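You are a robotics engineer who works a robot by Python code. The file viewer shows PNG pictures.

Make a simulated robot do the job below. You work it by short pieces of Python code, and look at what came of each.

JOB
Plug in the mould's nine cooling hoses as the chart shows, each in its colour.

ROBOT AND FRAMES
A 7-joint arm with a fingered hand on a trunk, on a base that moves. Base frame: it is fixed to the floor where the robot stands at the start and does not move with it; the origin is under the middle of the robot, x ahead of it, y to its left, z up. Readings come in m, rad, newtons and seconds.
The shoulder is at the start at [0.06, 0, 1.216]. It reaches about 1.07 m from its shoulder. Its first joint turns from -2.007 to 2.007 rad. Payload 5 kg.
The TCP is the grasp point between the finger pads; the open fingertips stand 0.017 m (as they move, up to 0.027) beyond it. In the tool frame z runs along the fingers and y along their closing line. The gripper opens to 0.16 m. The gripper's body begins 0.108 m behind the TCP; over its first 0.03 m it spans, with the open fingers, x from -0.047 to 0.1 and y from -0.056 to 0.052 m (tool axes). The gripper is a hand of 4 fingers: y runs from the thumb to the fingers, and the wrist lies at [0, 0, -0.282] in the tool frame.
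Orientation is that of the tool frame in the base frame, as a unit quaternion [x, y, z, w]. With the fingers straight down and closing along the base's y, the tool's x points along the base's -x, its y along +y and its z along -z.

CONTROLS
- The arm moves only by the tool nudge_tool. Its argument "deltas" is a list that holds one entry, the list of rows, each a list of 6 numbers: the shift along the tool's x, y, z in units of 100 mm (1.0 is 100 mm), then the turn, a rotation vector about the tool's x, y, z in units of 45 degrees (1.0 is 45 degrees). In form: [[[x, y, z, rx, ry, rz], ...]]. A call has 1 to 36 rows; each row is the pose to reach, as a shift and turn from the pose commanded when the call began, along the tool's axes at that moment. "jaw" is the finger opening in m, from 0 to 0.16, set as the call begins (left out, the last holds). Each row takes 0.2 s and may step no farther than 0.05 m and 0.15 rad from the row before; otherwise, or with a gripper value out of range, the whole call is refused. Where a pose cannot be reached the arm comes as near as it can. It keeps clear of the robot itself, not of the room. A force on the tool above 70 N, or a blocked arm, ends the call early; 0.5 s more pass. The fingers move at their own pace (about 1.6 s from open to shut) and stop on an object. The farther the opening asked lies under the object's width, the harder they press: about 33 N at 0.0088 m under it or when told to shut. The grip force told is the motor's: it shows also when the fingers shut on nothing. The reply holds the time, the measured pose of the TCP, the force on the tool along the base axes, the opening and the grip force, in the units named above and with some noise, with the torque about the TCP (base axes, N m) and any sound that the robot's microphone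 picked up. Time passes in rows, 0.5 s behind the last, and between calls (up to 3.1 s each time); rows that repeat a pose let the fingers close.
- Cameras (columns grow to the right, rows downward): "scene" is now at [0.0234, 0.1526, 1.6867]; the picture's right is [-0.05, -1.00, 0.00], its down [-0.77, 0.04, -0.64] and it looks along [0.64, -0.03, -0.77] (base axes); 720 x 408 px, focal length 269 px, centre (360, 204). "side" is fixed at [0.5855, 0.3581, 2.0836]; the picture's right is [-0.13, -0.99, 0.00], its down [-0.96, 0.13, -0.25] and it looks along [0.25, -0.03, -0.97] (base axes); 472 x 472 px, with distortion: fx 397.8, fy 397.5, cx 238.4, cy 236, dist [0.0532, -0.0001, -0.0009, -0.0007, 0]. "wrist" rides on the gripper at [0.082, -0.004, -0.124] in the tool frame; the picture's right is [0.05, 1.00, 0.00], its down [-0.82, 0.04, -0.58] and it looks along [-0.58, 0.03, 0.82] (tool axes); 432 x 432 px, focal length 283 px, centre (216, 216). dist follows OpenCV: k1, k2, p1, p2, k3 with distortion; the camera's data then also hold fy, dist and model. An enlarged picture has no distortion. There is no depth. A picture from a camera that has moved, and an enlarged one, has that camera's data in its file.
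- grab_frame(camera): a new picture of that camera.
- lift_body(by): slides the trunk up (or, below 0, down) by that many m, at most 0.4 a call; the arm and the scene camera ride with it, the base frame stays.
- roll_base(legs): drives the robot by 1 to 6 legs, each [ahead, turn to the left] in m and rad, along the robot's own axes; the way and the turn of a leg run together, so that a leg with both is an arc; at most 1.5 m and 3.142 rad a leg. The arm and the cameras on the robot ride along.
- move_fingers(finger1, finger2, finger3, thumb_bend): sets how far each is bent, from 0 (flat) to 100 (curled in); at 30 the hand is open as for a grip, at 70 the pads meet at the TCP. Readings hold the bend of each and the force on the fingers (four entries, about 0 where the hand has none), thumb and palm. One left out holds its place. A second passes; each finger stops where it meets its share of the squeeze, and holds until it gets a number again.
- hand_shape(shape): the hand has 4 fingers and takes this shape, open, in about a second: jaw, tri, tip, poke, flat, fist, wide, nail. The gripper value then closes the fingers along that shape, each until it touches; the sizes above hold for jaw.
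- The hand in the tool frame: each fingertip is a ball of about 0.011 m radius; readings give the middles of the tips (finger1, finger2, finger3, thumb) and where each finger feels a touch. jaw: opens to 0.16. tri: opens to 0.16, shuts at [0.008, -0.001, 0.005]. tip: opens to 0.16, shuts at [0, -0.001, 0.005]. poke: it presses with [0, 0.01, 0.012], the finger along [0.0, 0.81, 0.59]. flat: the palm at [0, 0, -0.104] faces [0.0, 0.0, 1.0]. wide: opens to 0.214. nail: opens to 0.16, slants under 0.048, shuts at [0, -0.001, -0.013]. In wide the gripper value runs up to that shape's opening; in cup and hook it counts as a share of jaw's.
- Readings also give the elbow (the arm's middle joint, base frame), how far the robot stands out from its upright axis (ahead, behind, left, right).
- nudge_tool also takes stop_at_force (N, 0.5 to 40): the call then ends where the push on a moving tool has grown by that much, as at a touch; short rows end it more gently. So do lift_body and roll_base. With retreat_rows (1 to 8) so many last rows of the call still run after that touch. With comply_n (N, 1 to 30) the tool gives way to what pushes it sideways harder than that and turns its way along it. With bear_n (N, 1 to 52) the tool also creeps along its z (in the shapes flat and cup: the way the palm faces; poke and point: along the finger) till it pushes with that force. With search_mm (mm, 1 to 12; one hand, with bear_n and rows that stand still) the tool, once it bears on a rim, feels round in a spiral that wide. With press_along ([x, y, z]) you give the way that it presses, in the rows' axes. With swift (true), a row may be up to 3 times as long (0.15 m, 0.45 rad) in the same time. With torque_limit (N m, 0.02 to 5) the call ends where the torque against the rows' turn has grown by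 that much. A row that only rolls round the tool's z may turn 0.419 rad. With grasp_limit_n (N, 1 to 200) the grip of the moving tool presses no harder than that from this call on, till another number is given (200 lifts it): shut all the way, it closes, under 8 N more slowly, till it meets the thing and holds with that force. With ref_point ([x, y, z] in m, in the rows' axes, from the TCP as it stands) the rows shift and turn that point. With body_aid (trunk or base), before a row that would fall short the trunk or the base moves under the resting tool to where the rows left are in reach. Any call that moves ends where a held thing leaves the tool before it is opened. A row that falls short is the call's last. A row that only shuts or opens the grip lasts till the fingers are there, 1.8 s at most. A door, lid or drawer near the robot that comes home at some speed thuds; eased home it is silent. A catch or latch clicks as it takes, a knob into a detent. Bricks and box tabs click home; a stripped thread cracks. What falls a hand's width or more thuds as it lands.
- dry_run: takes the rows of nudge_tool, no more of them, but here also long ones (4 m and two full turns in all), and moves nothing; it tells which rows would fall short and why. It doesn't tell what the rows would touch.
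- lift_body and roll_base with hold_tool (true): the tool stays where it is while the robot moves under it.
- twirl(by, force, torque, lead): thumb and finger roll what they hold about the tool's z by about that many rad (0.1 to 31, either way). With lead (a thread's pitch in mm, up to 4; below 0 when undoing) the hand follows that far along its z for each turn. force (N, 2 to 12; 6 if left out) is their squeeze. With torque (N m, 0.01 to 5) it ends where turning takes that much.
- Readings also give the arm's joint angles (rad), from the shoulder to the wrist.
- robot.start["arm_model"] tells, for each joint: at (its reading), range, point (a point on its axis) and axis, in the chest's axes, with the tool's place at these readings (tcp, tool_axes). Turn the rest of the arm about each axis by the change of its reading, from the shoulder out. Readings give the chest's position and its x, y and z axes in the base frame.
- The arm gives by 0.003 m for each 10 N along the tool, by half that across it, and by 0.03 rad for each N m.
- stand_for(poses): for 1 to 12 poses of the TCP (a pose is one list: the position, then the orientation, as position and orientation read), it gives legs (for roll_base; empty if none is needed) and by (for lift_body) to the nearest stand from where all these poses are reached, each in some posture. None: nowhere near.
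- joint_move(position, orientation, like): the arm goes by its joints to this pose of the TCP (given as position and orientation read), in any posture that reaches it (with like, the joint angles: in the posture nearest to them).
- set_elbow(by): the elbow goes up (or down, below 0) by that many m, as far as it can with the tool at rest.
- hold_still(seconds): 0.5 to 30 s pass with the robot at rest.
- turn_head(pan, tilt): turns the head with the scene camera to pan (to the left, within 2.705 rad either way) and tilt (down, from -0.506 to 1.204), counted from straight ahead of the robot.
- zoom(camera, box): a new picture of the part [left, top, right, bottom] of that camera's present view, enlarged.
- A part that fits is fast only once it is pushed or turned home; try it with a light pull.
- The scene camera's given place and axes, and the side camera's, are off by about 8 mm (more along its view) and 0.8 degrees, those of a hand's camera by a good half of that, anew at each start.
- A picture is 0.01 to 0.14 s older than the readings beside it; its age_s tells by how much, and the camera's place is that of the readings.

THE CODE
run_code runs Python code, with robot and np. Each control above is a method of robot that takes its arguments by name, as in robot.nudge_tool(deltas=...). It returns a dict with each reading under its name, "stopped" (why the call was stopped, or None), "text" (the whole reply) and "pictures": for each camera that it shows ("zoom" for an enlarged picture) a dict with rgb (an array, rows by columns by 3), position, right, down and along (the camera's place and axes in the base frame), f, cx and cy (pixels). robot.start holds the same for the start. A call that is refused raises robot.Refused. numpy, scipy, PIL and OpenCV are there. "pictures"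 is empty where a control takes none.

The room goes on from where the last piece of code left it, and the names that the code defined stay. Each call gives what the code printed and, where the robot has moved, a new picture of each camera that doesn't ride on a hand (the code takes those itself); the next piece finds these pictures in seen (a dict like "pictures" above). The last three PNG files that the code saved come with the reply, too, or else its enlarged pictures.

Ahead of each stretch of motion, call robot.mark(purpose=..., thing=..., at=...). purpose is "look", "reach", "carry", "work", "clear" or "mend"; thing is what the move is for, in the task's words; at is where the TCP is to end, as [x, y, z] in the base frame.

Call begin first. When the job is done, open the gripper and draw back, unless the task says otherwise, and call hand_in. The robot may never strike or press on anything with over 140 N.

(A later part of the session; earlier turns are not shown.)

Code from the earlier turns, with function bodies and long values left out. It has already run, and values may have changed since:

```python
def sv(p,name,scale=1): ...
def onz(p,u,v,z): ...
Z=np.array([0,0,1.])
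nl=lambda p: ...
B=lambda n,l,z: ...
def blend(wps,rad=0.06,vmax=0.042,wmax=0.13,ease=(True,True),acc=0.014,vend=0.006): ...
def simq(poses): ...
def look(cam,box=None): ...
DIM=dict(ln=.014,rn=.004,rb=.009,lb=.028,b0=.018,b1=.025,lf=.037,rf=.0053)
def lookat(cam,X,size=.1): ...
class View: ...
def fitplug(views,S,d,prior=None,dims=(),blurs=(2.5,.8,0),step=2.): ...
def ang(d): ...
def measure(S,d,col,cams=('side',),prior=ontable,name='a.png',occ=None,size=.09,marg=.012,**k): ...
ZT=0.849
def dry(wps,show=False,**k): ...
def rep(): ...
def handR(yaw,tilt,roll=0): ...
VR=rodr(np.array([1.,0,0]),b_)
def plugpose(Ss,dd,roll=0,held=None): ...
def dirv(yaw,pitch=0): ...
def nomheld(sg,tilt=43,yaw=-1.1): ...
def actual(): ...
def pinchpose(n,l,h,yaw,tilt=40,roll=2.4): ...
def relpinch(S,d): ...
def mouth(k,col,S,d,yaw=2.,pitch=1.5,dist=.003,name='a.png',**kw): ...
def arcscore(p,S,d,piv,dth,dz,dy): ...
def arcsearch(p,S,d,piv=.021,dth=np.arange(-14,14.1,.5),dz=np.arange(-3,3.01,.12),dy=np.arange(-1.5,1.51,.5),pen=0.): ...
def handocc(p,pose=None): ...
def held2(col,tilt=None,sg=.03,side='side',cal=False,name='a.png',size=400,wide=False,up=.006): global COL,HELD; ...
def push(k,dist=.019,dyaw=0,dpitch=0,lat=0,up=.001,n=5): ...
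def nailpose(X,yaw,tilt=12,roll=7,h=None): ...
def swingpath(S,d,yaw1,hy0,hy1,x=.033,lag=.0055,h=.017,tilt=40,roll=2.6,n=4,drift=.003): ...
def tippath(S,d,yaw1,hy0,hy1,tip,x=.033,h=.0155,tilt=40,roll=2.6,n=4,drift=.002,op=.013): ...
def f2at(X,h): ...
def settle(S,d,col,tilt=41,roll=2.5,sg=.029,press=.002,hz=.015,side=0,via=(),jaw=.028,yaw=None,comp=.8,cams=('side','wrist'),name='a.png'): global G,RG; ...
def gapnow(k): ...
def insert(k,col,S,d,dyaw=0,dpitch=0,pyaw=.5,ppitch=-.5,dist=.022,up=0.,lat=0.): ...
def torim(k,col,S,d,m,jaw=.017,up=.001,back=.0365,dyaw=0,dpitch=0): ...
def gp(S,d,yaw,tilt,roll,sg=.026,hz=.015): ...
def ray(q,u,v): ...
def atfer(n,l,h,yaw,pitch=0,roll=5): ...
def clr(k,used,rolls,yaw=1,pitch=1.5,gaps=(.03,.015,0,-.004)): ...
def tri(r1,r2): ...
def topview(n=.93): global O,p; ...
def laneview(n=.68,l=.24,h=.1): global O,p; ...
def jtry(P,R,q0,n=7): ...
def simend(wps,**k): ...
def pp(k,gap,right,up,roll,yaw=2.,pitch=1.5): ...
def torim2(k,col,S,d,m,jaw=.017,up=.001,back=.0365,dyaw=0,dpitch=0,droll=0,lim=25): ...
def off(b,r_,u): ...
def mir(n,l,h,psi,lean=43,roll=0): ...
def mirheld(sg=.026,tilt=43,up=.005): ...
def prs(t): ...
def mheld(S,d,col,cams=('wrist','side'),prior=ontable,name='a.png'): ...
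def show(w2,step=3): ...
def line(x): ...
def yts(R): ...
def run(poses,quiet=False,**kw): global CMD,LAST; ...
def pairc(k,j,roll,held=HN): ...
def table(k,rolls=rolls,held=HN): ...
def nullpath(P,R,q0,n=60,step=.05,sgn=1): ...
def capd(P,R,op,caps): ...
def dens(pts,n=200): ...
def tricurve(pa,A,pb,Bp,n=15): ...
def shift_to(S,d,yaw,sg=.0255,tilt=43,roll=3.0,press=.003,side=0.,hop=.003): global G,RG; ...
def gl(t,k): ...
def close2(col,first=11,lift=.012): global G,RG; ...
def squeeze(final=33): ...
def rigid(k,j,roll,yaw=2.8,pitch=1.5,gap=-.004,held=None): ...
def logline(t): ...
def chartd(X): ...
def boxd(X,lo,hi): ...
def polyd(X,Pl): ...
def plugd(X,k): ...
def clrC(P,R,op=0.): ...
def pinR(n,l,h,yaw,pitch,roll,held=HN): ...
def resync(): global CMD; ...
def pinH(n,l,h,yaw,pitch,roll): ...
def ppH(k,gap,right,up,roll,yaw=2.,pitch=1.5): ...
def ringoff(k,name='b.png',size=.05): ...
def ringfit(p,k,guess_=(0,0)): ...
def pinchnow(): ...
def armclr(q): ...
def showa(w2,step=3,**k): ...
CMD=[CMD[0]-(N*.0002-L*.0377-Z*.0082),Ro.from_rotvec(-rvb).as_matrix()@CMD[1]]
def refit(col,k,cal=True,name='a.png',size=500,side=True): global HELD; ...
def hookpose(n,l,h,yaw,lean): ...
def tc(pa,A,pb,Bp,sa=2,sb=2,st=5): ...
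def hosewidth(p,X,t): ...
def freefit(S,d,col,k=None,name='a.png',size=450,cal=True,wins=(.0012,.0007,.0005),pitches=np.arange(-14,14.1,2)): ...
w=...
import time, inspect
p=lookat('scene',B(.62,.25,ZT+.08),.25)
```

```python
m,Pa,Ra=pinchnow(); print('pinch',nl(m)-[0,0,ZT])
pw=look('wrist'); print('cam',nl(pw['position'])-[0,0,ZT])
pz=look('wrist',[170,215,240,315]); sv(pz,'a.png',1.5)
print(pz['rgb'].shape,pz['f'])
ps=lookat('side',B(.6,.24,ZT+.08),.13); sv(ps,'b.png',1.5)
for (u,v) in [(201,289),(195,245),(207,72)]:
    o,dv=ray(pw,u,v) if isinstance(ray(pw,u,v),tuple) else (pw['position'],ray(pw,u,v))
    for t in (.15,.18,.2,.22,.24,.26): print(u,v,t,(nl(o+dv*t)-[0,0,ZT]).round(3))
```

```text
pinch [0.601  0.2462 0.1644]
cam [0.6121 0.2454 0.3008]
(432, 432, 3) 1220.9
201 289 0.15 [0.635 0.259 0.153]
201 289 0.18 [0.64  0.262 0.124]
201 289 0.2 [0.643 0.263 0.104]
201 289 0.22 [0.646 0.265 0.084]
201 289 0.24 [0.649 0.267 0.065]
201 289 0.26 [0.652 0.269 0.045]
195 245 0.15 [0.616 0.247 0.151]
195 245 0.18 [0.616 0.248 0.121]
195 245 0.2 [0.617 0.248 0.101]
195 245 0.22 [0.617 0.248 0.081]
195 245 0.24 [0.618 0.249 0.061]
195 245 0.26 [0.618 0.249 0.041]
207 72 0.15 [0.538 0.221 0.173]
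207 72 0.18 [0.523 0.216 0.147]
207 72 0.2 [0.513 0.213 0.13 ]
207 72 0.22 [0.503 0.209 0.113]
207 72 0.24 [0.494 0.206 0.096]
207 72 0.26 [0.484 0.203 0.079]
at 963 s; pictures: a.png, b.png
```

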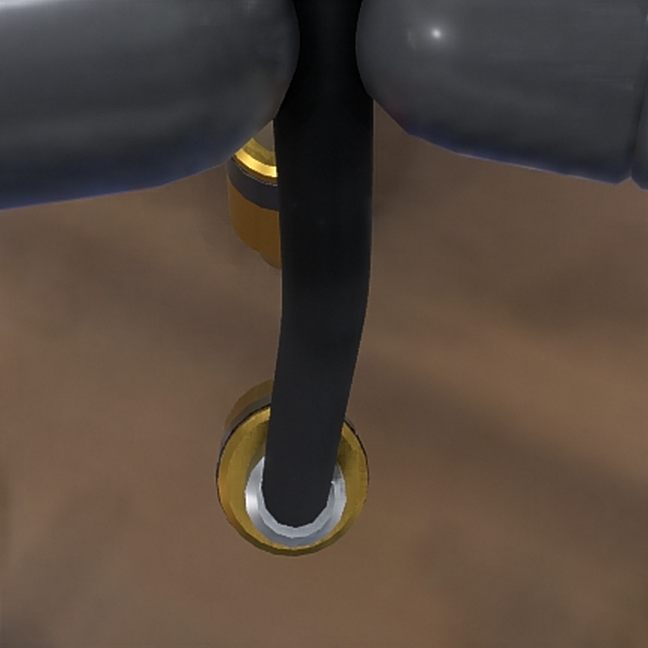

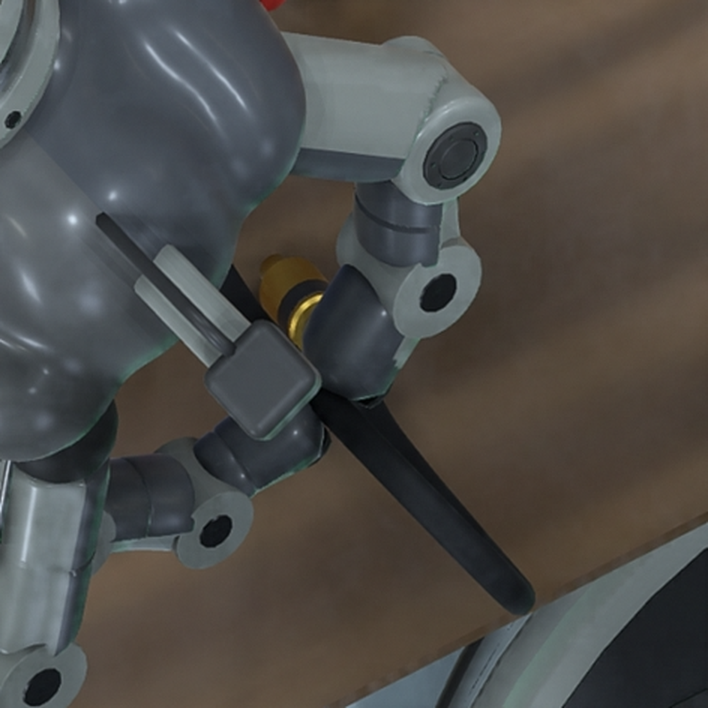

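```python
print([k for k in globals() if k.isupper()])
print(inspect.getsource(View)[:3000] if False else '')
for k in ['PROF','PLUG','PINCH']:
    if k in globals(): print(k,globals()[k])
X,e=tri(ray(pz,268/1.5,190/1.5),ray(ps,305/1.5,300/1.5)); print('plug2 ring',nl(X)-[0,0,ZT],e)
X,e=tri(ray(pz,272/1.5,262/1.5),ray(ps,272/1.5,258/1.5)); print('plug2 tip',nl(X)-[0,0,ZT],e)
X,e=tri(ray(pw,207,72),ray(ps,520/1.5,605/1.5)); print('apex',nl(X)-[0,0,ZT],e)
o,dv=ray(pz,293/1.5,478/1.5)
for dia in (.018,.019,.02):
    t=dia*pz['f']/(152/1.5)/(dv@pz['along']); print(dia,t,nl(o+dv*t)-[0,0,ZT])
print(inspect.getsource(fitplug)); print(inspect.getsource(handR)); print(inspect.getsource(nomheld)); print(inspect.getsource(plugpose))
```

```text
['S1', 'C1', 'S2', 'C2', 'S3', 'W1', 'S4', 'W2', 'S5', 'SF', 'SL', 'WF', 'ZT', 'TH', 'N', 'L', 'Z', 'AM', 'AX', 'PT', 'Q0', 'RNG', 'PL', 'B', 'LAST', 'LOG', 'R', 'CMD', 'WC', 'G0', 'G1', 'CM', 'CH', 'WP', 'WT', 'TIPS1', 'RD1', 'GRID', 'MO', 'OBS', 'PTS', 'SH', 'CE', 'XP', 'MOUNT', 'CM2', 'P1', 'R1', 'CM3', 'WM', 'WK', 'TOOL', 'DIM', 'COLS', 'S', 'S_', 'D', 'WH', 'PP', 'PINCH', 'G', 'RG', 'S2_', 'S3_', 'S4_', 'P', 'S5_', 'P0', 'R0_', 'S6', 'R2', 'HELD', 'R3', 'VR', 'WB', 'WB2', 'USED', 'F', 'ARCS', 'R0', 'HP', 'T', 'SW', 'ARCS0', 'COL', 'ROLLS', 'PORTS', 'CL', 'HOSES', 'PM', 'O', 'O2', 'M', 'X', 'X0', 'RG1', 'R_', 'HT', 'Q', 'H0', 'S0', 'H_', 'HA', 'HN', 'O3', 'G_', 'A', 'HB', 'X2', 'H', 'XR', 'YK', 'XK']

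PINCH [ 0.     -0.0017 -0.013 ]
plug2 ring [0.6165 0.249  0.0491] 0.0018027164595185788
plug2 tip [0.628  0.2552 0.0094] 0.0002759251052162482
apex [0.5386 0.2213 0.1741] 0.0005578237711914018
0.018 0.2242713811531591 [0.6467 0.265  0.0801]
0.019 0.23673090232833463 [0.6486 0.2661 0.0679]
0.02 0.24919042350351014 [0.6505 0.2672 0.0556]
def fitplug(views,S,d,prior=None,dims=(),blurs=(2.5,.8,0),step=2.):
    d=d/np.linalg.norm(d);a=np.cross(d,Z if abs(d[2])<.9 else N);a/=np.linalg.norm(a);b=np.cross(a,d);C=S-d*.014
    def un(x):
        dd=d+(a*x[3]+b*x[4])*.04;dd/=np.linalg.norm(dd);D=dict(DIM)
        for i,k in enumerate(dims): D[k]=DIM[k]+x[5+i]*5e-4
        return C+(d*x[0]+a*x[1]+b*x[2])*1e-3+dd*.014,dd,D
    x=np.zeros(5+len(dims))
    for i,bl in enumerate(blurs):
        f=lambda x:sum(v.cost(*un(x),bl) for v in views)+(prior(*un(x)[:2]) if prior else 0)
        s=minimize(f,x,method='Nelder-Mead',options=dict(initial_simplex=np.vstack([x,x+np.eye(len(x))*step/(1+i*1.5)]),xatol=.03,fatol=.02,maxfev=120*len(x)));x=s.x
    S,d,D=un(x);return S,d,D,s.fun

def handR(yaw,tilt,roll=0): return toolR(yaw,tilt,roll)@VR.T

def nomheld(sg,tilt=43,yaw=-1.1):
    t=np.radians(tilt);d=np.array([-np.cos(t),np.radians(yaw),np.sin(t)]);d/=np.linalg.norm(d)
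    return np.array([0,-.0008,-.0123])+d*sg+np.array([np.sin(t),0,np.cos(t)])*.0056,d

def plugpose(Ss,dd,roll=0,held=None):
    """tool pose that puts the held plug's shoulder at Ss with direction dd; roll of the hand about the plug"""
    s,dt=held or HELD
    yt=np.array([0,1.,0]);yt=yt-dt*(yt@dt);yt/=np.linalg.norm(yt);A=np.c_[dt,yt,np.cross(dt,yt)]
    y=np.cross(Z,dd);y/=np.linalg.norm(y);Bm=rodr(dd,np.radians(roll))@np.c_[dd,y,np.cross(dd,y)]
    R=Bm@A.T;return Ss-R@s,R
at 963 s; pictures: none, as the robot has not moved
```

```python
import types
print(DIM)
fs=[(k,v) for k,v in globals().items() if isinstance(v,types.FunctionType) and v.__module__==run.__module__]
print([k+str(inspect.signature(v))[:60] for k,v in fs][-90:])
```

```text
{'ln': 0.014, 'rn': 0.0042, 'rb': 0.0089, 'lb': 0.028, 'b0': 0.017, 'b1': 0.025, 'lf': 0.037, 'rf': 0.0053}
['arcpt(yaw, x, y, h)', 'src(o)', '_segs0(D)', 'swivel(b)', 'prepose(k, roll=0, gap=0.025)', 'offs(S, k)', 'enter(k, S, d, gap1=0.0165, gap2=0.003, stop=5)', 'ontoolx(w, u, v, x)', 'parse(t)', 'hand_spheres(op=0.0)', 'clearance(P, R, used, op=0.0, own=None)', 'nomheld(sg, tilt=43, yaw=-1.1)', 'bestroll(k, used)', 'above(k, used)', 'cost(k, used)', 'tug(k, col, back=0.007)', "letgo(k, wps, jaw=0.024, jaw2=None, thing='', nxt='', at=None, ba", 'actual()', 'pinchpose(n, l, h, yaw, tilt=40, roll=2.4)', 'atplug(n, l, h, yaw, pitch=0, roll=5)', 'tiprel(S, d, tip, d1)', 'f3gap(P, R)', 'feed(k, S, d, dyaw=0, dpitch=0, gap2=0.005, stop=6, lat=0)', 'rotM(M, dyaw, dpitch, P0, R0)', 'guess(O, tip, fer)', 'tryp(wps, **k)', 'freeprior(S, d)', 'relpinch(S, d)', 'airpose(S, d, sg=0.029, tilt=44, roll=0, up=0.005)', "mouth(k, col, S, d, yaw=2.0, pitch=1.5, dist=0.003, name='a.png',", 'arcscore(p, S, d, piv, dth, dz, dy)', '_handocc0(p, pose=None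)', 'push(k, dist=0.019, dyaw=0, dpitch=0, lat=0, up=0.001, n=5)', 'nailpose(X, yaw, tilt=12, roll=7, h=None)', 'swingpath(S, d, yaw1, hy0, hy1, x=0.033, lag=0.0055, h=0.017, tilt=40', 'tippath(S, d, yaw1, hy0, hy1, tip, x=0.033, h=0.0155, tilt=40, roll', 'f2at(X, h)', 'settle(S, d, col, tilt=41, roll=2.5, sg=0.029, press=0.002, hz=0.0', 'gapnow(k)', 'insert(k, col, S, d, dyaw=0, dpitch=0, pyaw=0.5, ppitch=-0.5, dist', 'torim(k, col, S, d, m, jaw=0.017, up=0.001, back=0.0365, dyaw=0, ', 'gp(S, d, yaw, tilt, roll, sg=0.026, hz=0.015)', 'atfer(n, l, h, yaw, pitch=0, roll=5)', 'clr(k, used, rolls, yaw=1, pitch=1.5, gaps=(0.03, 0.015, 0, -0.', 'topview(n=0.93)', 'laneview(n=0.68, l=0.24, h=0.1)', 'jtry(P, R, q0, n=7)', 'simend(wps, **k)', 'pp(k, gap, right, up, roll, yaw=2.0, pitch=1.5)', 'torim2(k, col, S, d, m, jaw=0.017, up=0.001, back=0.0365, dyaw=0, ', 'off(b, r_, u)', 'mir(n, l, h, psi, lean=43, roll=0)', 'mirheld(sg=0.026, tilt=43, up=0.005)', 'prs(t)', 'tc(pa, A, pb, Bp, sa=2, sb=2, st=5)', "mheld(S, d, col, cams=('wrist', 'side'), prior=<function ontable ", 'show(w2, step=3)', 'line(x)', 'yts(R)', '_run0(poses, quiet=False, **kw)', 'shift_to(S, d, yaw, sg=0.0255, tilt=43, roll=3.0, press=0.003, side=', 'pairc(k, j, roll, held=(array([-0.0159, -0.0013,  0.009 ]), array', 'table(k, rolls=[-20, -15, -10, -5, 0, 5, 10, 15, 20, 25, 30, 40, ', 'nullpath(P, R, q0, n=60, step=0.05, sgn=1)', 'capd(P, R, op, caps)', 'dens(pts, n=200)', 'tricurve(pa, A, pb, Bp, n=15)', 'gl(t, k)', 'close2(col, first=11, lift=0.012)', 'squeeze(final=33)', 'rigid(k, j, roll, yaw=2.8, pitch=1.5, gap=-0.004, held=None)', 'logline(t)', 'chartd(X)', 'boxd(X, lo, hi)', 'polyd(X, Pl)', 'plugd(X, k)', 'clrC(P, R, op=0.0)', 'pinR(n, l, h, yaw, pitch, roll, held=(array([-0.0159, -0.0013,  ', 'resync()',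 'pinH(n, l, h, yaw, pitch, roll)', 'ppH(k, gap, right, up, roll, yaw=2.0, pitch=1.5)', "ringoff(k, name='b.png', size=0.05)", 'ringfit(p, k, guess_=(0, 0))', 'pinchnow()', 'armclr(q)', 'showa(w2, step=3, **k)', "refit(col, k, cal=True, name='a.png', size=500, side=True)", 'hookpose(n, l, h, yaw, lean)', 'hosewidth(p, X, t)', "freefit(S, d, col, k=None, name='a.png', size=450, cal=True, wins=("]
at 963 s; pictures: none, as the robot has not moved
```

```python
ps2=lookat('side',B(.68,.16,ZT+.04),.16); sv(ps2,'a.png',1.5)
pc=lookat('scene',B(.66,.36,ZT+.08),.2); sv(pc,'b.png',1)
for h in (.01,.03,.05,.07): print('red',h,(nl(onz(pw,145,305,ZT+h))-[0,0,ZT]).round(3))
for h in (.06,.09,.12,.15): print('blue',h,(nl(onz(pw,282,377,ZT+h))-[0,0,ZT]).round(3))
w=[pinchpose(.617,.272,.150,22,-40,0),pinchpose(.627,.207,.113,24,-25,2),pinchpose(.590,.184,.075,25,-10,5),pinchpose(.568,.173,.028,25,5,8)]
ps_=dry(w,vmax=.02,wmax=.1,rad=.015,show=True)
print(VR)
```

```text
red 0.01 [0.693 0.227 0.01 ]
red 0.03 [0.687 0.228 0.03 ]
red 0.05 [0.681 0.229 0.05 ]
red 0.07 [0.676 0.23  0.07 ]
blue 0.06 [0.691 0.358 0.06 ]
blue 0.09 [0.682 0.344 0.09 ]
blue 0.12 [0.672 0.33  0.12 ]
blue 0.15 [0.662 0.316 0.15 ]
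12 rows
[[-0.75  1.15 -0.59  1.62 -2.16 -1.54  1.55  0.  ]
 [-0.73  1.15 -0.6   1.67 -2.16 -1.35  1.37  0.  ]
 [-0.66  1.09 -0.58  1.89 -2.08 -0.97  0.94  0.  ]
 [-0.35  1.02 -0.31  2.14 -1.72 -0.49  0.12  0.  ]]
[[ 1.      0.      0.    ]
 [ 0.      0.9983 -0.0576]
 [ 0.      0.0576  0.9983]]
at 963 s; pictures: scene, side, a.png, b.png
```

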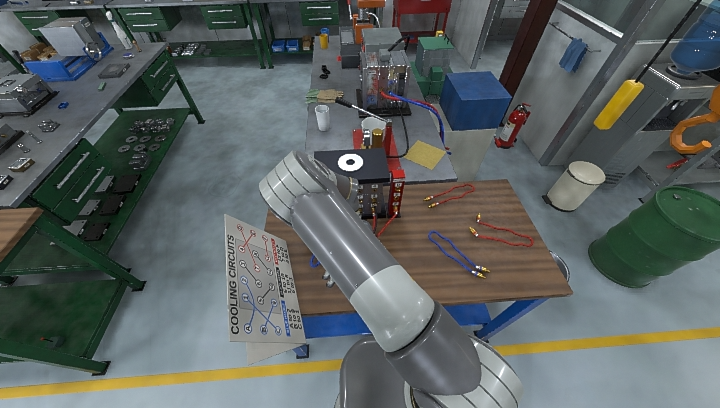

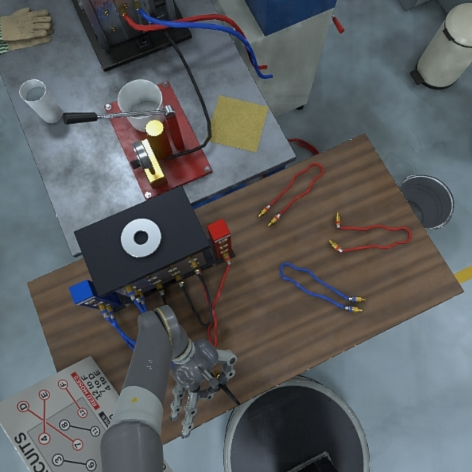

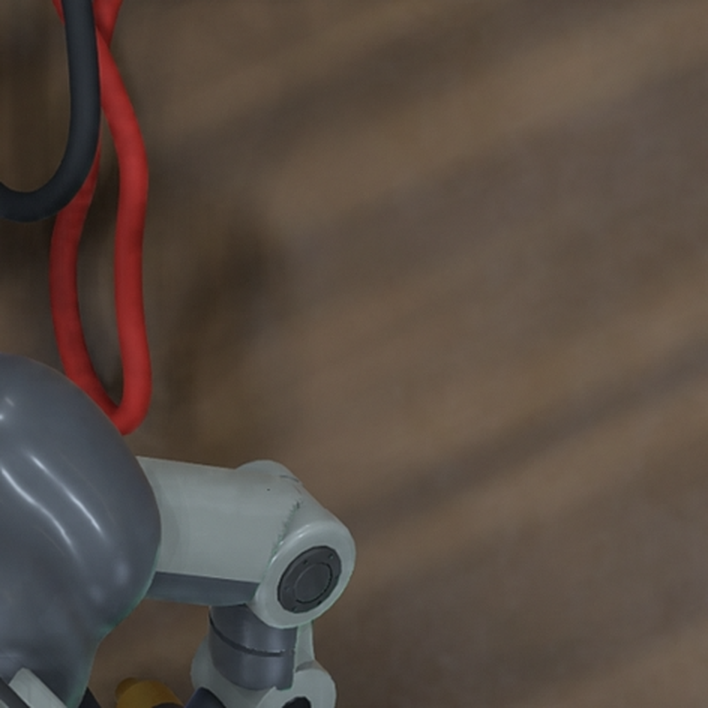

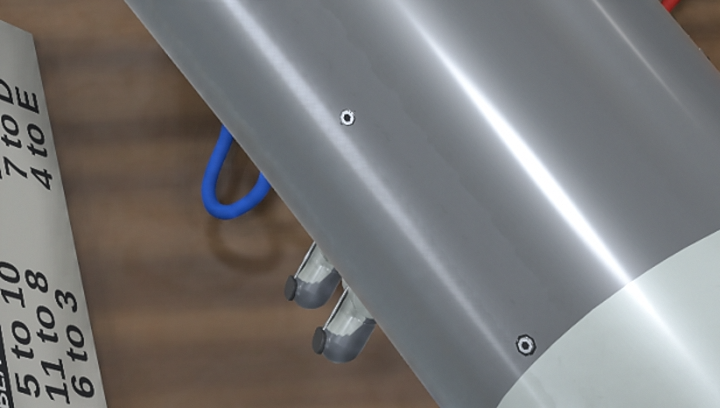

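```python
w=[pinchpose(.592,.19,.18,18,-38,0),pinchpose(.682,.102,.172,12,-38,0),pinchpose(.684,.097,.148,12,-38,0)]
w2=[pinchpose(.668,.020,.112,12,-25,2),pinchpose(.625,.011,.075,12,-10,5),pinchpose(.601,.006,.028,12,5,8)]
print(simq(blend([tuple(CMD)]+w+w2,vmax=.025,wmax=.1,rad=.02))[::2].round(2))
robot.mark(purpose='mend',thing='black hose 6-3',at=w2[-1][0].tolist())
r=run(dry(w,vmax=.025,wmax=.1,rad=.03)); rep()
p=look('wrist'); sv(p,'b.png',2)
p=lookat('side',B(.68,.08,ZT+.06),.2); sv(p,'a.png',1.5)
```

```text
[[-0.74  1.12 -0.61  1.68 -2.18 -1.51  1.5   0.  ]
 [-0.69  1.09 -0.65  1.76 -2.19 -1.46  1.42  0.  ]
 [-0.6   1.13 -0.67  1.66 -2.18 -1.51  1.42  0.  ]
 [-0.49  1.18 -0.67  1.53 -2.16 -1.59  1.46  0.  ]
 [-0.41  1.25 -0.66  1.42 -2.14 -1.62  1.47  0.  ]
 [-0.38  1.24 -0.68  1.52 -2.14 -1.42  1.26  0.  ]
 [-0.32  1.21 -0.69  1.64 -2.11 -1.21  1.    0.  ]
 [-0.24  1.14 -0.62  1.85 -1.99 -0.92  0.63  0.  ]
 [-0.05  1.1  -0.46  1.99 -1.76 -0.67  0.14  0.  ]
 [ 0.15  1.11 -0.31  2.05 -1.48 -0.57 -0.31  0.  ]]
t 965.5 nl [0.6745 0.0983 0.9847] err [-1.2519  0.5404 -2.15  ] F [ 0.1  0.4 -0.9] T [0.02 0.03 0.03] gap 0.1321 grip 0.1 q [-0.42  1.27 -0.67  1.41 -2.13 -1.62  1.47]  
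 pinch z 0.9964 ff [0.1, 0.0, 0.0, 0.0, 0.0, 0.0] touch None tips [[30.4, 128.1, -17.9], [0.2, 10.2, -11.7], [-29.9, 127.5, -19.0], [0.2, -16.0, -14.1]]
at 966 s; pictures: scene, side, b.png, a.png
```

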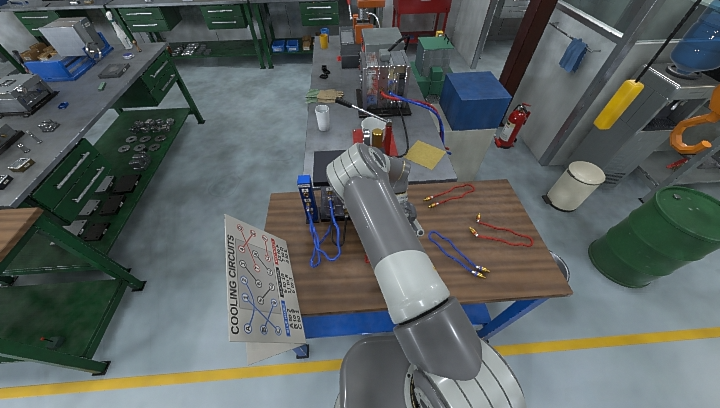

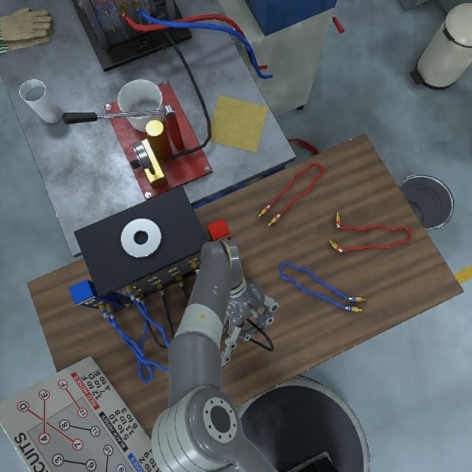

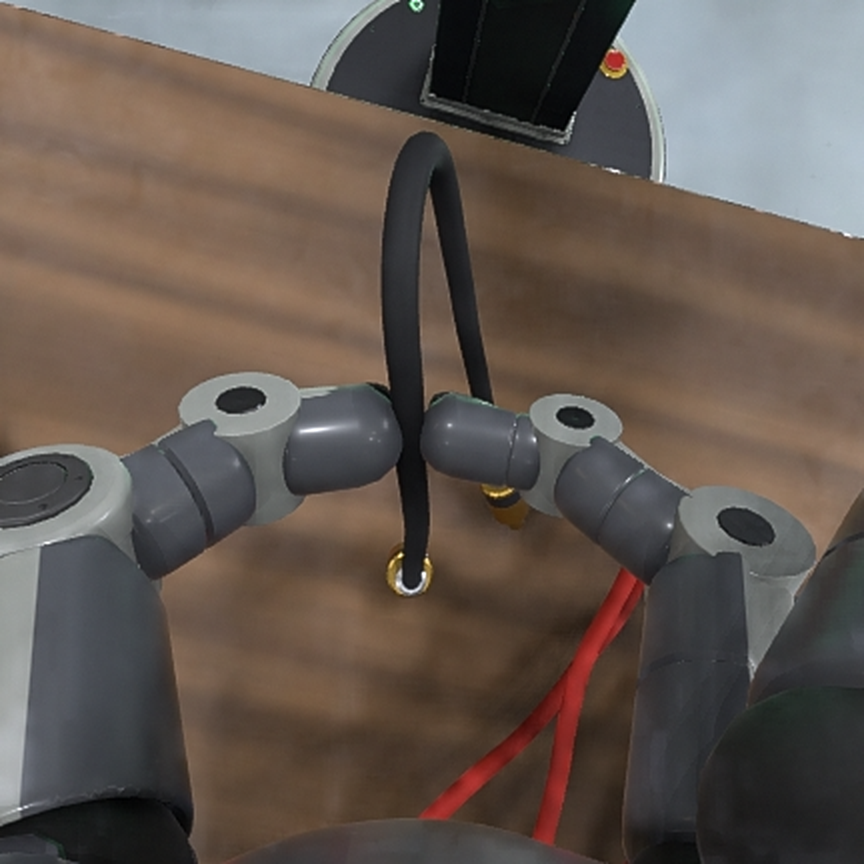

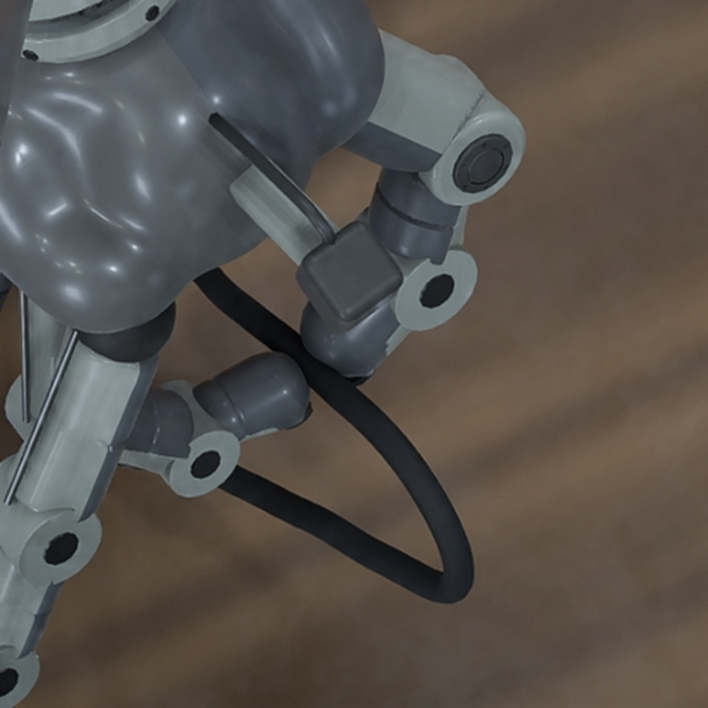

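```python
pw=look('wrist'); T2=nl(onz(pw,258,263,ZT+.003)); print(T2)
dl=float(np.clip(T2[1]-.105,-.02,.035))*.8
w2=[pinchpose(.668,.020+dl,.112,12,-25,2),pinchpose(.625,.011+dl,.075,12,-10,5),pinchpose(.601,.006+dl,.028,12,5,8)]
r=run(dry(w2,vmax=.018,wmax=.09,rad=.02)); rep()
p=look('wrist'); sv(p,'b.png',2)
p=lookat('side',B(.66,.06,ZT+.02),.2); sv(p,'a.png',1.5)
```

```text
[0.709  0.1651 0.852 ]
t 968.5 nl [0.5987 0.0396 0.8631] err [-2.5716  1.2979 -1.5337] F [0.2 0.5 0. ] T [-0.02  0.05 -0.03] gap 0.1321 grip 0.1 q [ 0.09  1.1  -0.3   2.09 -1.38 -0.56 -0.35]  
 pinch z 0.8754 ff [0.0, 0.0, 0.1, 0.0, 0.0, 0.0] touch None tips [[30.4, 128.1, -17.9], [0.2, 10.2, -11.7], [-29.9, 127.5, -19.0], [0.2, -16.0, -14.1]]
at 969 s; pictures: scene, side, b.png, a.png
```

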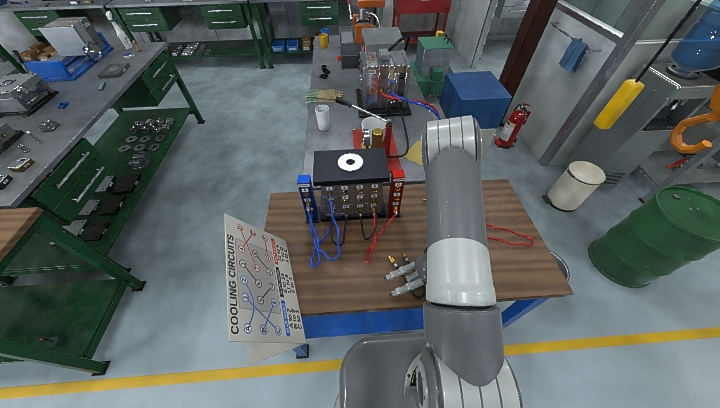

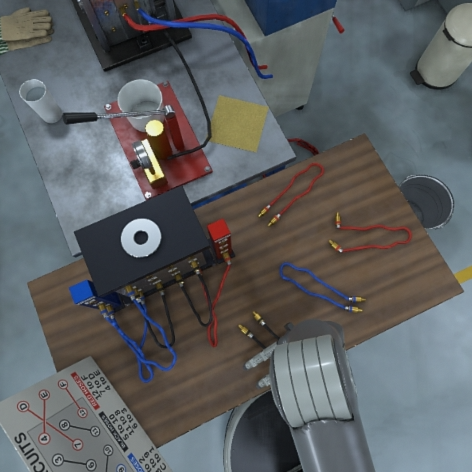

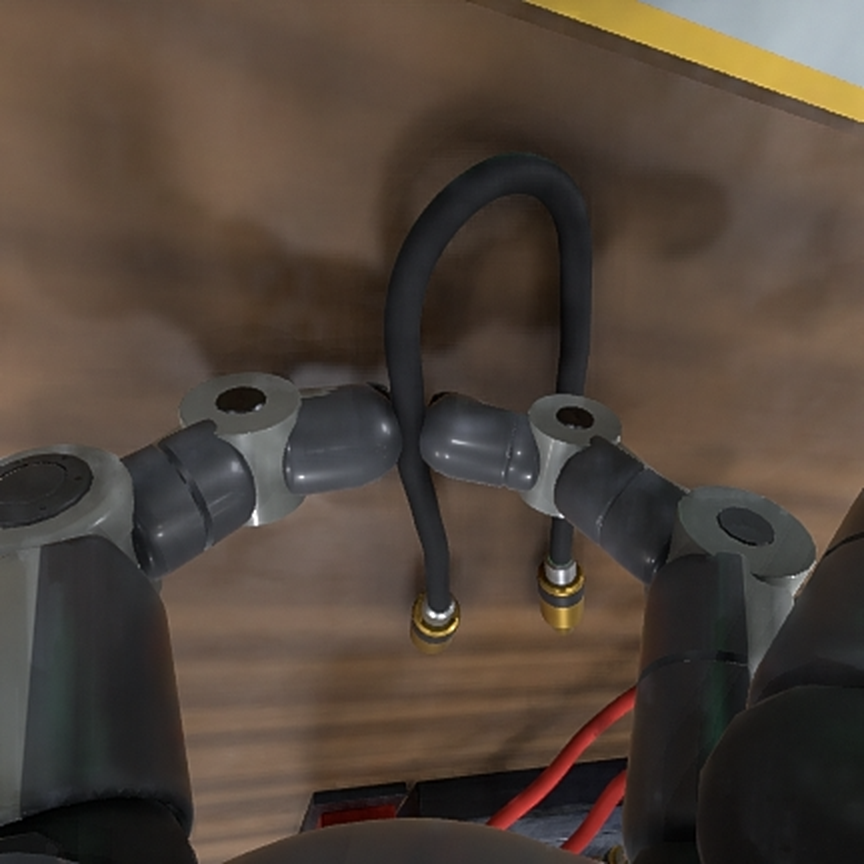

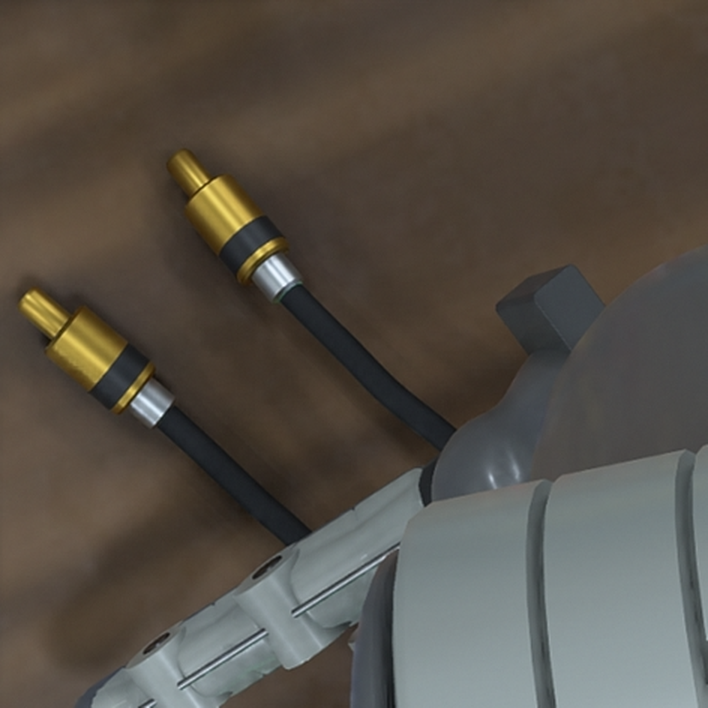

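```python
pw=look('wrist'); ps=p
t1,e=tri(ray(pw,431/2,648/2),ray(ps,178/1.5,153/1.5)); f1,e2=tri(ray(pw,440/2,605/2),ray(ps,290/1.5,292/1.5)); print(nl(t1)-[0,0,ZT],nl(f1)-[0,0,ZT],e,e2)
t2,e=tri(ray(pw,563/2,632/2),ray(ps,25/1.5,295/1.5)); f2,e2=tri(ray(pw,561/2,563/2),ray(ps,165/1.5,413/1.5)); print(nl(t2)-[0,0,ZT],nl(f2)-[0,0,ZT],e,e2)
d1=(t1-f1)/np.linalg.norm(t1-f1);d2=(t2-f2)/np.linalg.norm(t2-f2)
Sa,da=freefit(t1-d1*.014,d1,'k',name='a.png',cal=False)
Sb,db=freefit(t2-d2*.014,d2,'k',name='b.png',cal=False)
y=np.cross(Z,da);y/=np.linalg.norm(y);print('sep',(Sb-db*.026-Sa+da*.026)@y,'axial',(Sb-Sa)@da)
```

```text
[0.7312 0.0807 0.009 ] [0.6824 0.0692 0.0195] 0.0026744315672637673 0.0014244897267127856
[0.7144 0.1369 0.0131] [0.6678 0.1153 0.0118] 0.0009005352338392337 0.0010003078625270998
S [0.7178 0.0785 0.0083] dir (13.6, -16.3) 
S [0.7017 0.1319 0.0102] dir (24.3, 2.2) 
sep 0.050927916269098275 axial -0.0034392749266531396
at 969 s; pictures: a.png, b.png
```

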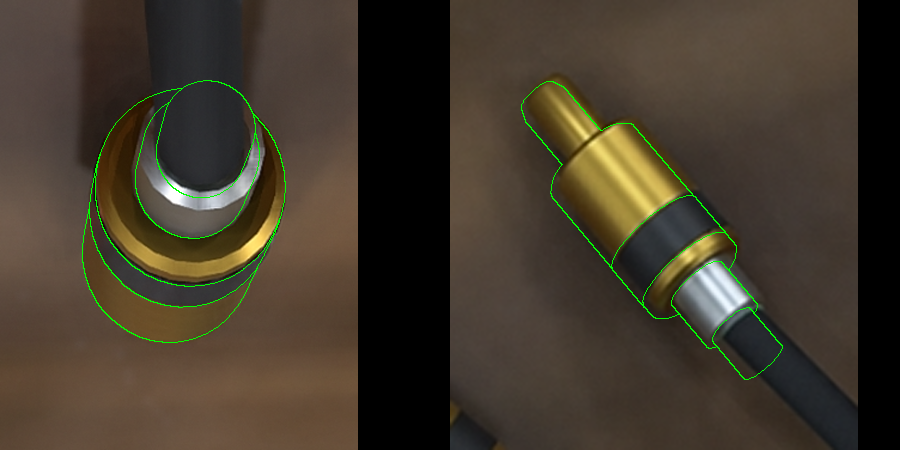

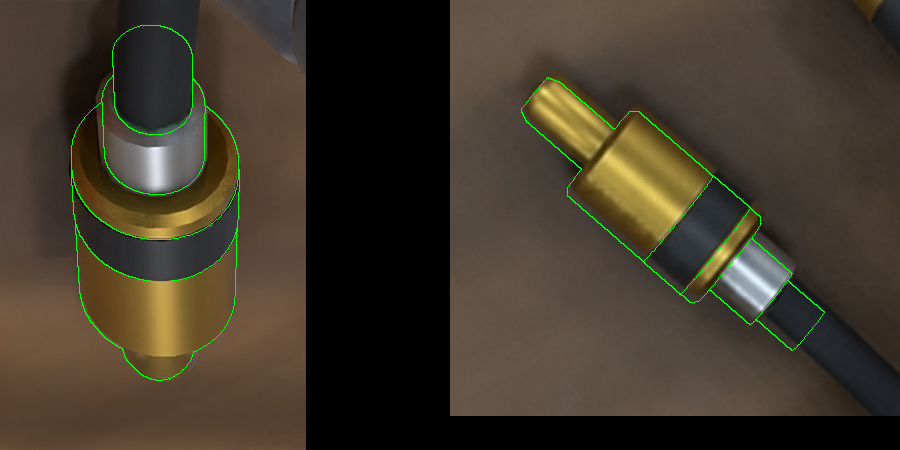

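```python
dflat=dirv(13.6,0); S=Sa.copy(); S[2]=ZT+.0089
G,RG=gp(S,dflat,13.6,43,4,sg=.026,hz=.04)
P0,R0=CMD[0].copy(),CMD[1].copy()
robot.mark(purpose='reach',thing='black hose 6-3, first plug',at=G.tolist())
poses=dry([(P0+Z*.012,R0),pinchpose(.65,.052,.052,13,25,5),(G,RG)],vmax=.025,wmax=.12,rad=.02)
r=run([tuple(CMD)]*2+poses,jaw=.028); rep()
p=look('wrist'); sv(p,'b.png',2)
p=lookat('side',B(.68,.08,ZT+.02),.2); sv(p,'a.png',1.5)
```

```text
t 971.9 nl [0.6988 0.078  0.8791] err [-1.5236  0.5516 -0.6733] F [-0.  -0.1 -0.2] T [-0.01  0.03  0.01] gap 0.0291 grip 0.1 q [ 0.22  1.23 -0.16  2.16 -0.34 -1.22 -1.12]  
 pinch z 0.8871 ff [0.0, 0.0, 0.0, 0.0, 0.0, 0.1] touch None tips [[30.0, 124.7, -15.5], [0.2, 25.2, -11.9], [-29.5, 125.6, -14.4], [-0.5, -27.1, -13.9]]
at 972 s; pictures: scene, side, b.png, a.png
```

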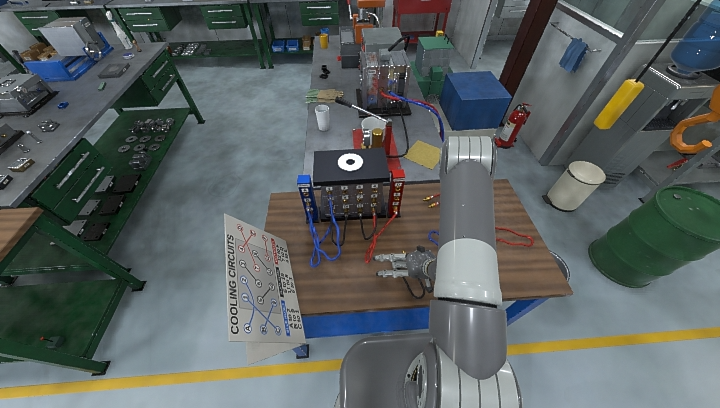

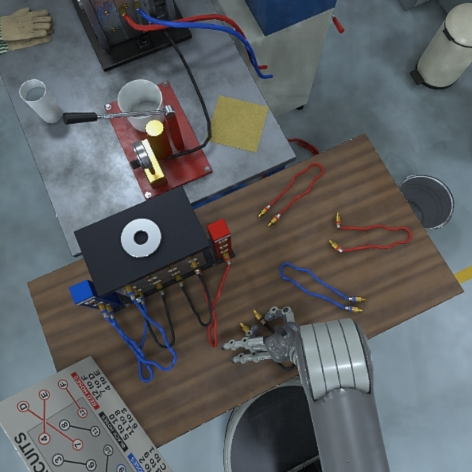

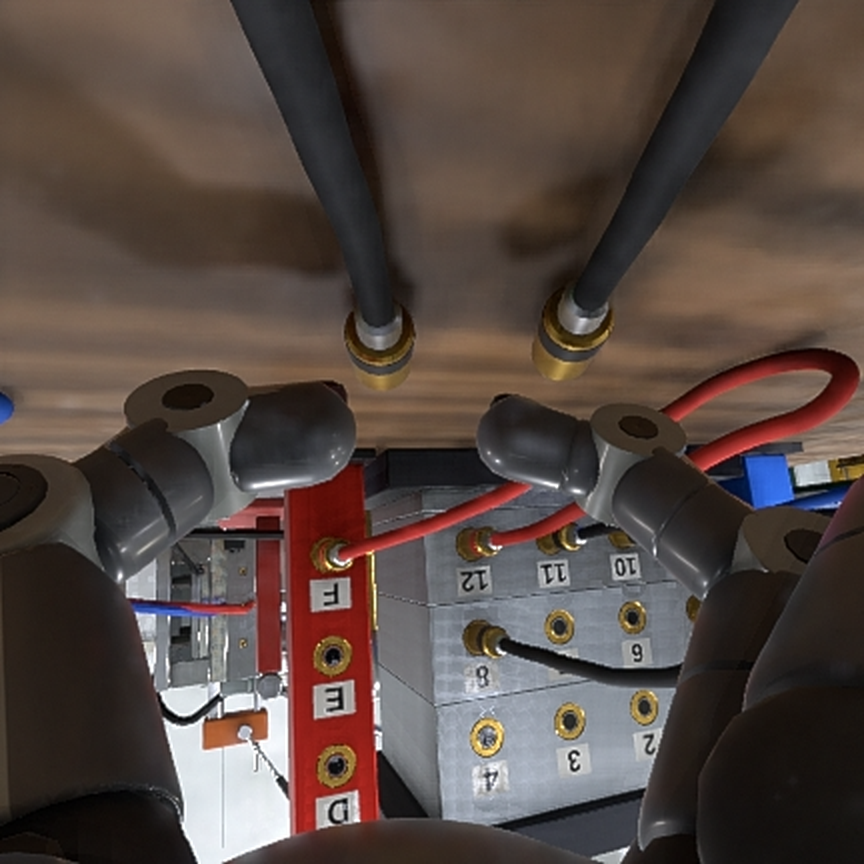

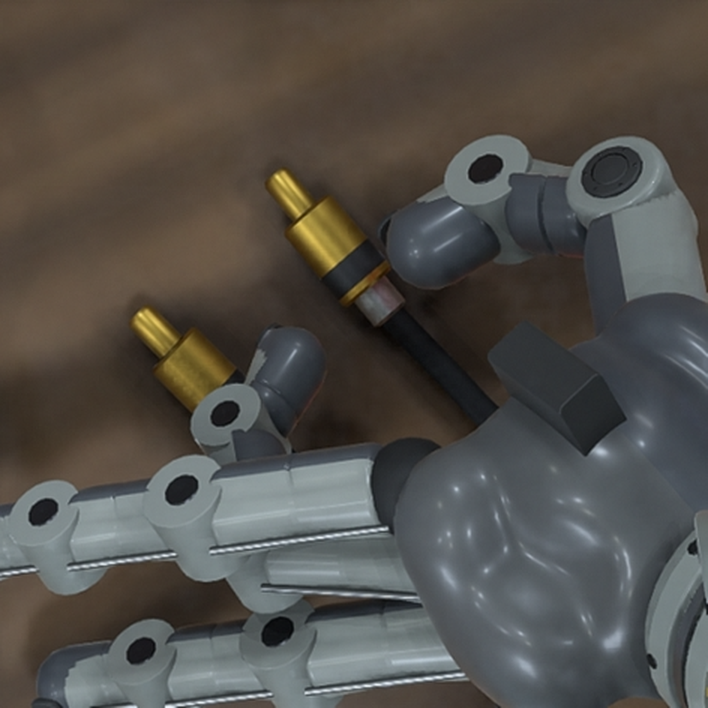

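```python
ps=p
def gs(p,tip,fer):
    t=onz(p,*tip,ZT+.0089);f=onz(p,*fer,ZT+.0089);d=(t-f)/np.linalg.norm(t-f);return t-d*.014,d
S,d=gs(ps,(276/1.5,172/1.5),(392/1.5,317/1.5)); S,d,im=measure(S,d,'k',cams=('side','wrist'),occ=handocc,name='a.png'); relpinch(S,d)
S2,d2=gs(ps,(140/1.5,310/1.5),(265/1.5,440/1.5)); S2,d2,im=measure(S2,d2,'k',cams=('side','wrist'),occ=handocc,name='b.png')
y=np.cross(Z,d);y/=np.linalg.norm(y);print('sep',(S2-d2*.026-S+d*.026)@y,'axial',(S2-S)@d)
```

```text
plug [0.7218 0.0744 0.8585] (14.4, -1.1) 138
pinch back 30.7 left 6.2 up 28.5 | tilt 43.9 yaw -1.6
plug [0.7045 0.1257 0.8591] (20.2, 0.7) 129
sep 0.05130175268001891 axial -0.00406658446137874
at 972 s; pictures: a.png, b.png
```

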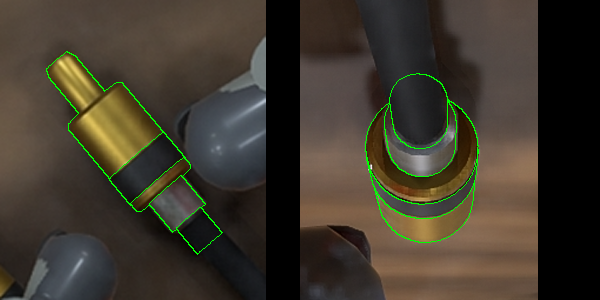

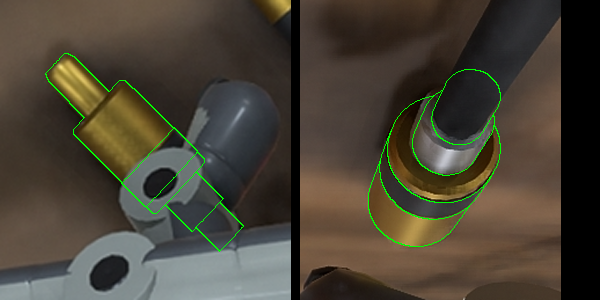

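```python
y=np.cross(Z,d);y/=np.linalg.norm(y);yw=ang(d)[0]
off=(actual()[0]-CMD[0])*np.array([1,1,.7])
def gpo(sg,right,hz,roll=4,yaw=yw):
    G,RG=gp(S,d,yaw,43,roll,sg=sg,hz=hz);return G-y*right-off,RG
caps=[('p2',S2-d2*.006,S2-d2*.022,.0089),('p1',S-d*.006,S-d*.022,.0089)]
for a in [(.021,.004,.026),(.021,.019,.024),(.022,.021,.020),(.026,.018,.0162)]:
    G,RG=gpo(*a);print(a,capd(G+off,RG,.0115,caps))
r=run([gpo(.026,-.001,.033),gpo(.021,.004,.0265),gpo(.021,.010,.025),gpo(.021,.016,.0245),gpo(.021,.021,.0235),gpo(.022,.022,.0215)]); rep()
p=look('wrist'); sv(p,'b.png',2)
ps=lookat('side',B(.70,.08,ZT+.02),.14); sv(ps,'a.png',1.5)
```

```text
(0.021, 0.004, 0.026) [('p2', 'f2', np.float64(5.7)), ('p1', 'f2', np.float64(9.1)), ('bench', 'f1', np.float64(10.4))]
(0.021, 0.019, 0.024) [('p2', 'f2', np.float64(10.8)), ('p1', 'f2', np.float64(-2.3)), ('bench', 'f1', np.float64(8.4))]
(0.022, 0.021, 0.02) [('p2', 'f2', np.float64(9.4)), ('p1', 'f2', np.float64(-6.8)), ('bench', 'f1', np.float64(4.4))]
(0.026, 0.018, 0.0162) [('p2', 'f2', np.float64(5.1)), ('p1', 'f2', np.float64(-7.4)), ('bench', 'f1', np.float64(0.6))]
t 973.6 nl [0.7131 0.0545 0.8628] err [-1.8806  1.7654  0.4816] F [ 0.3 -0.1 -0.4] T [0.   0.   0.03] gap 0.0291 grip 0.0 q [ 0.25  1.27 -0.18  2.07 -0.42 -1.2  -1.08]  
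 pinch z 0.8708 ff [0.0, 0.2, 0.0, 0.1, 0.0, 0.0] touch None tips [[30.0, 124.7, -15.5], [0.2, 25.2, -11.9], [-29.5, 125.6, -14.4], [-0.5, -27.1, -13.9]]
at 974 s; pictures: scene, side, b.png, a.png
```

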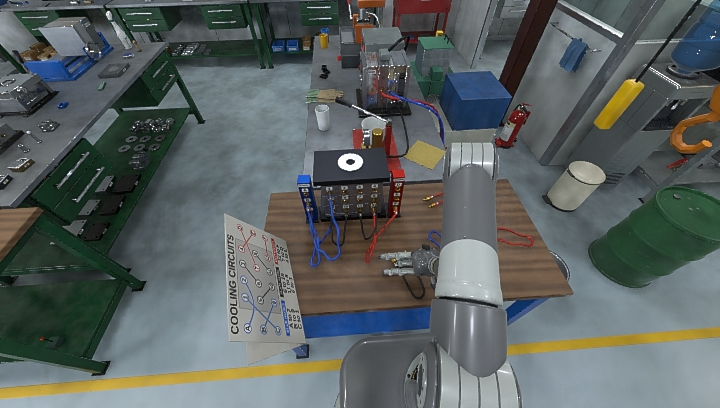

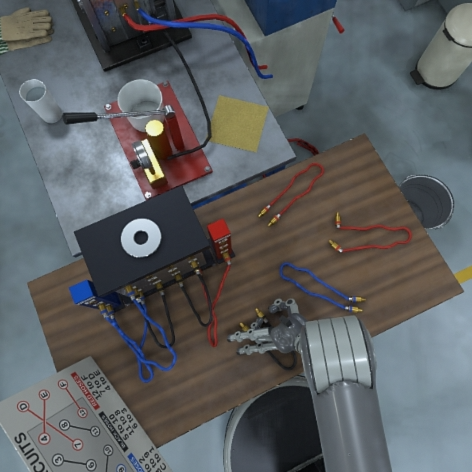

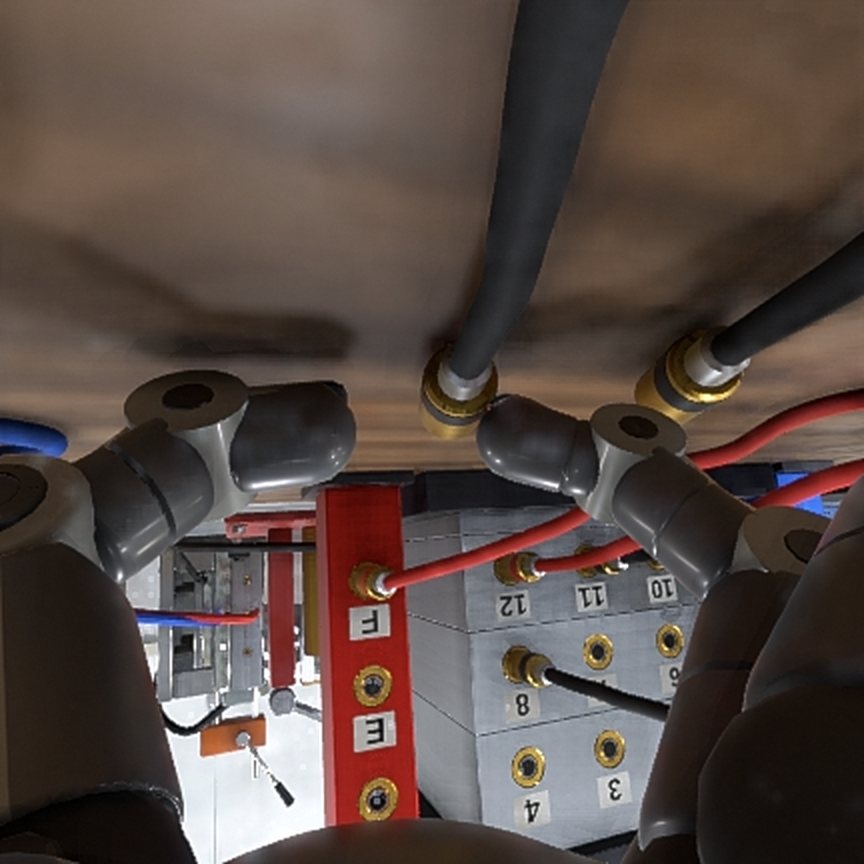

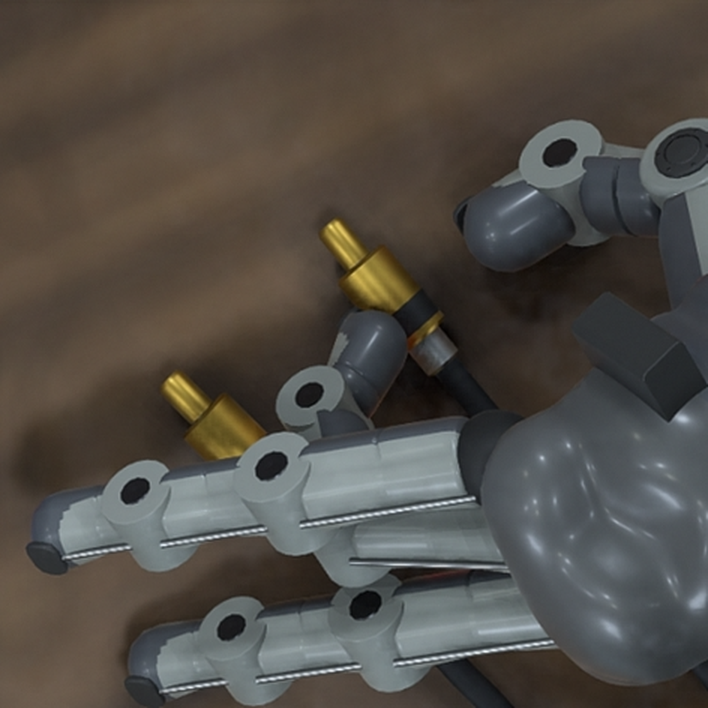

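```python
S,d=gs(ps,(329/1.5,222/1.5),(443/1.5,368/1.5)); S,d,im=measure(S,d,'k',cams=('side','wrist'),occ=handocc,name='a.png'); relpinch(S,d)
S2,d2,im=measure(S2,d2,'k',cams=('side','wrist'),occ=handocc,name='b.png')
y=np.cross(Z,d);y/=np.linalg.norm(y);print('sep',(S2-d2*.026-S+d*.026)@y,'axial',(S2-S)@d)
caps=[('p2',S2-d2*.004,S2-d2*.024,.0089),('p1',S-d*.006,S-d*.022,.0089)]
for right in (0,.002,.004,.006):
    G,RG=gp(S,d,ang(d)[0],43,3,sg=.026,hz=.0162);print(right,capd(G-y*right,RG,.0115,caps))
```

```text
plug [0.7228 0.0666 0.8597] (14.7, 0.6) 162
pinch back 20.8 left -12.4 up 11.8 | tilt 42.2 yaw -1.9
plug [0.7042 0.126  0.8586] (21.3, -2.1) 117
sep 0.059185504584869854 axial -0.002907637743015789
0 [('p2', 'f2', np.float64(-3.0)), ('p1', 'th', np.float64(7.8)), ('bench', 'f1', np.float64(-1.6))]
0.002 [('p2', 'f2', np.float64(-1.9)), ('p1', 'f2', np.float64(6.2)), ('bench', 'f1', np.float64(-1.6))]
0.004 [('p2', 'f2', np.float64(-0.6)), ('p1', 'f2', np.float64(4.3)), ('bench', 'f1', np.float64(-1.6))]
0.006 [('p2', 'f2', np.float64(0.7)), ('p1', 'f2', np.float64(2.5)), ('bench', 'f1', np.float64(-1.6))]
at 974 s; pictures: a.png, b.png
```

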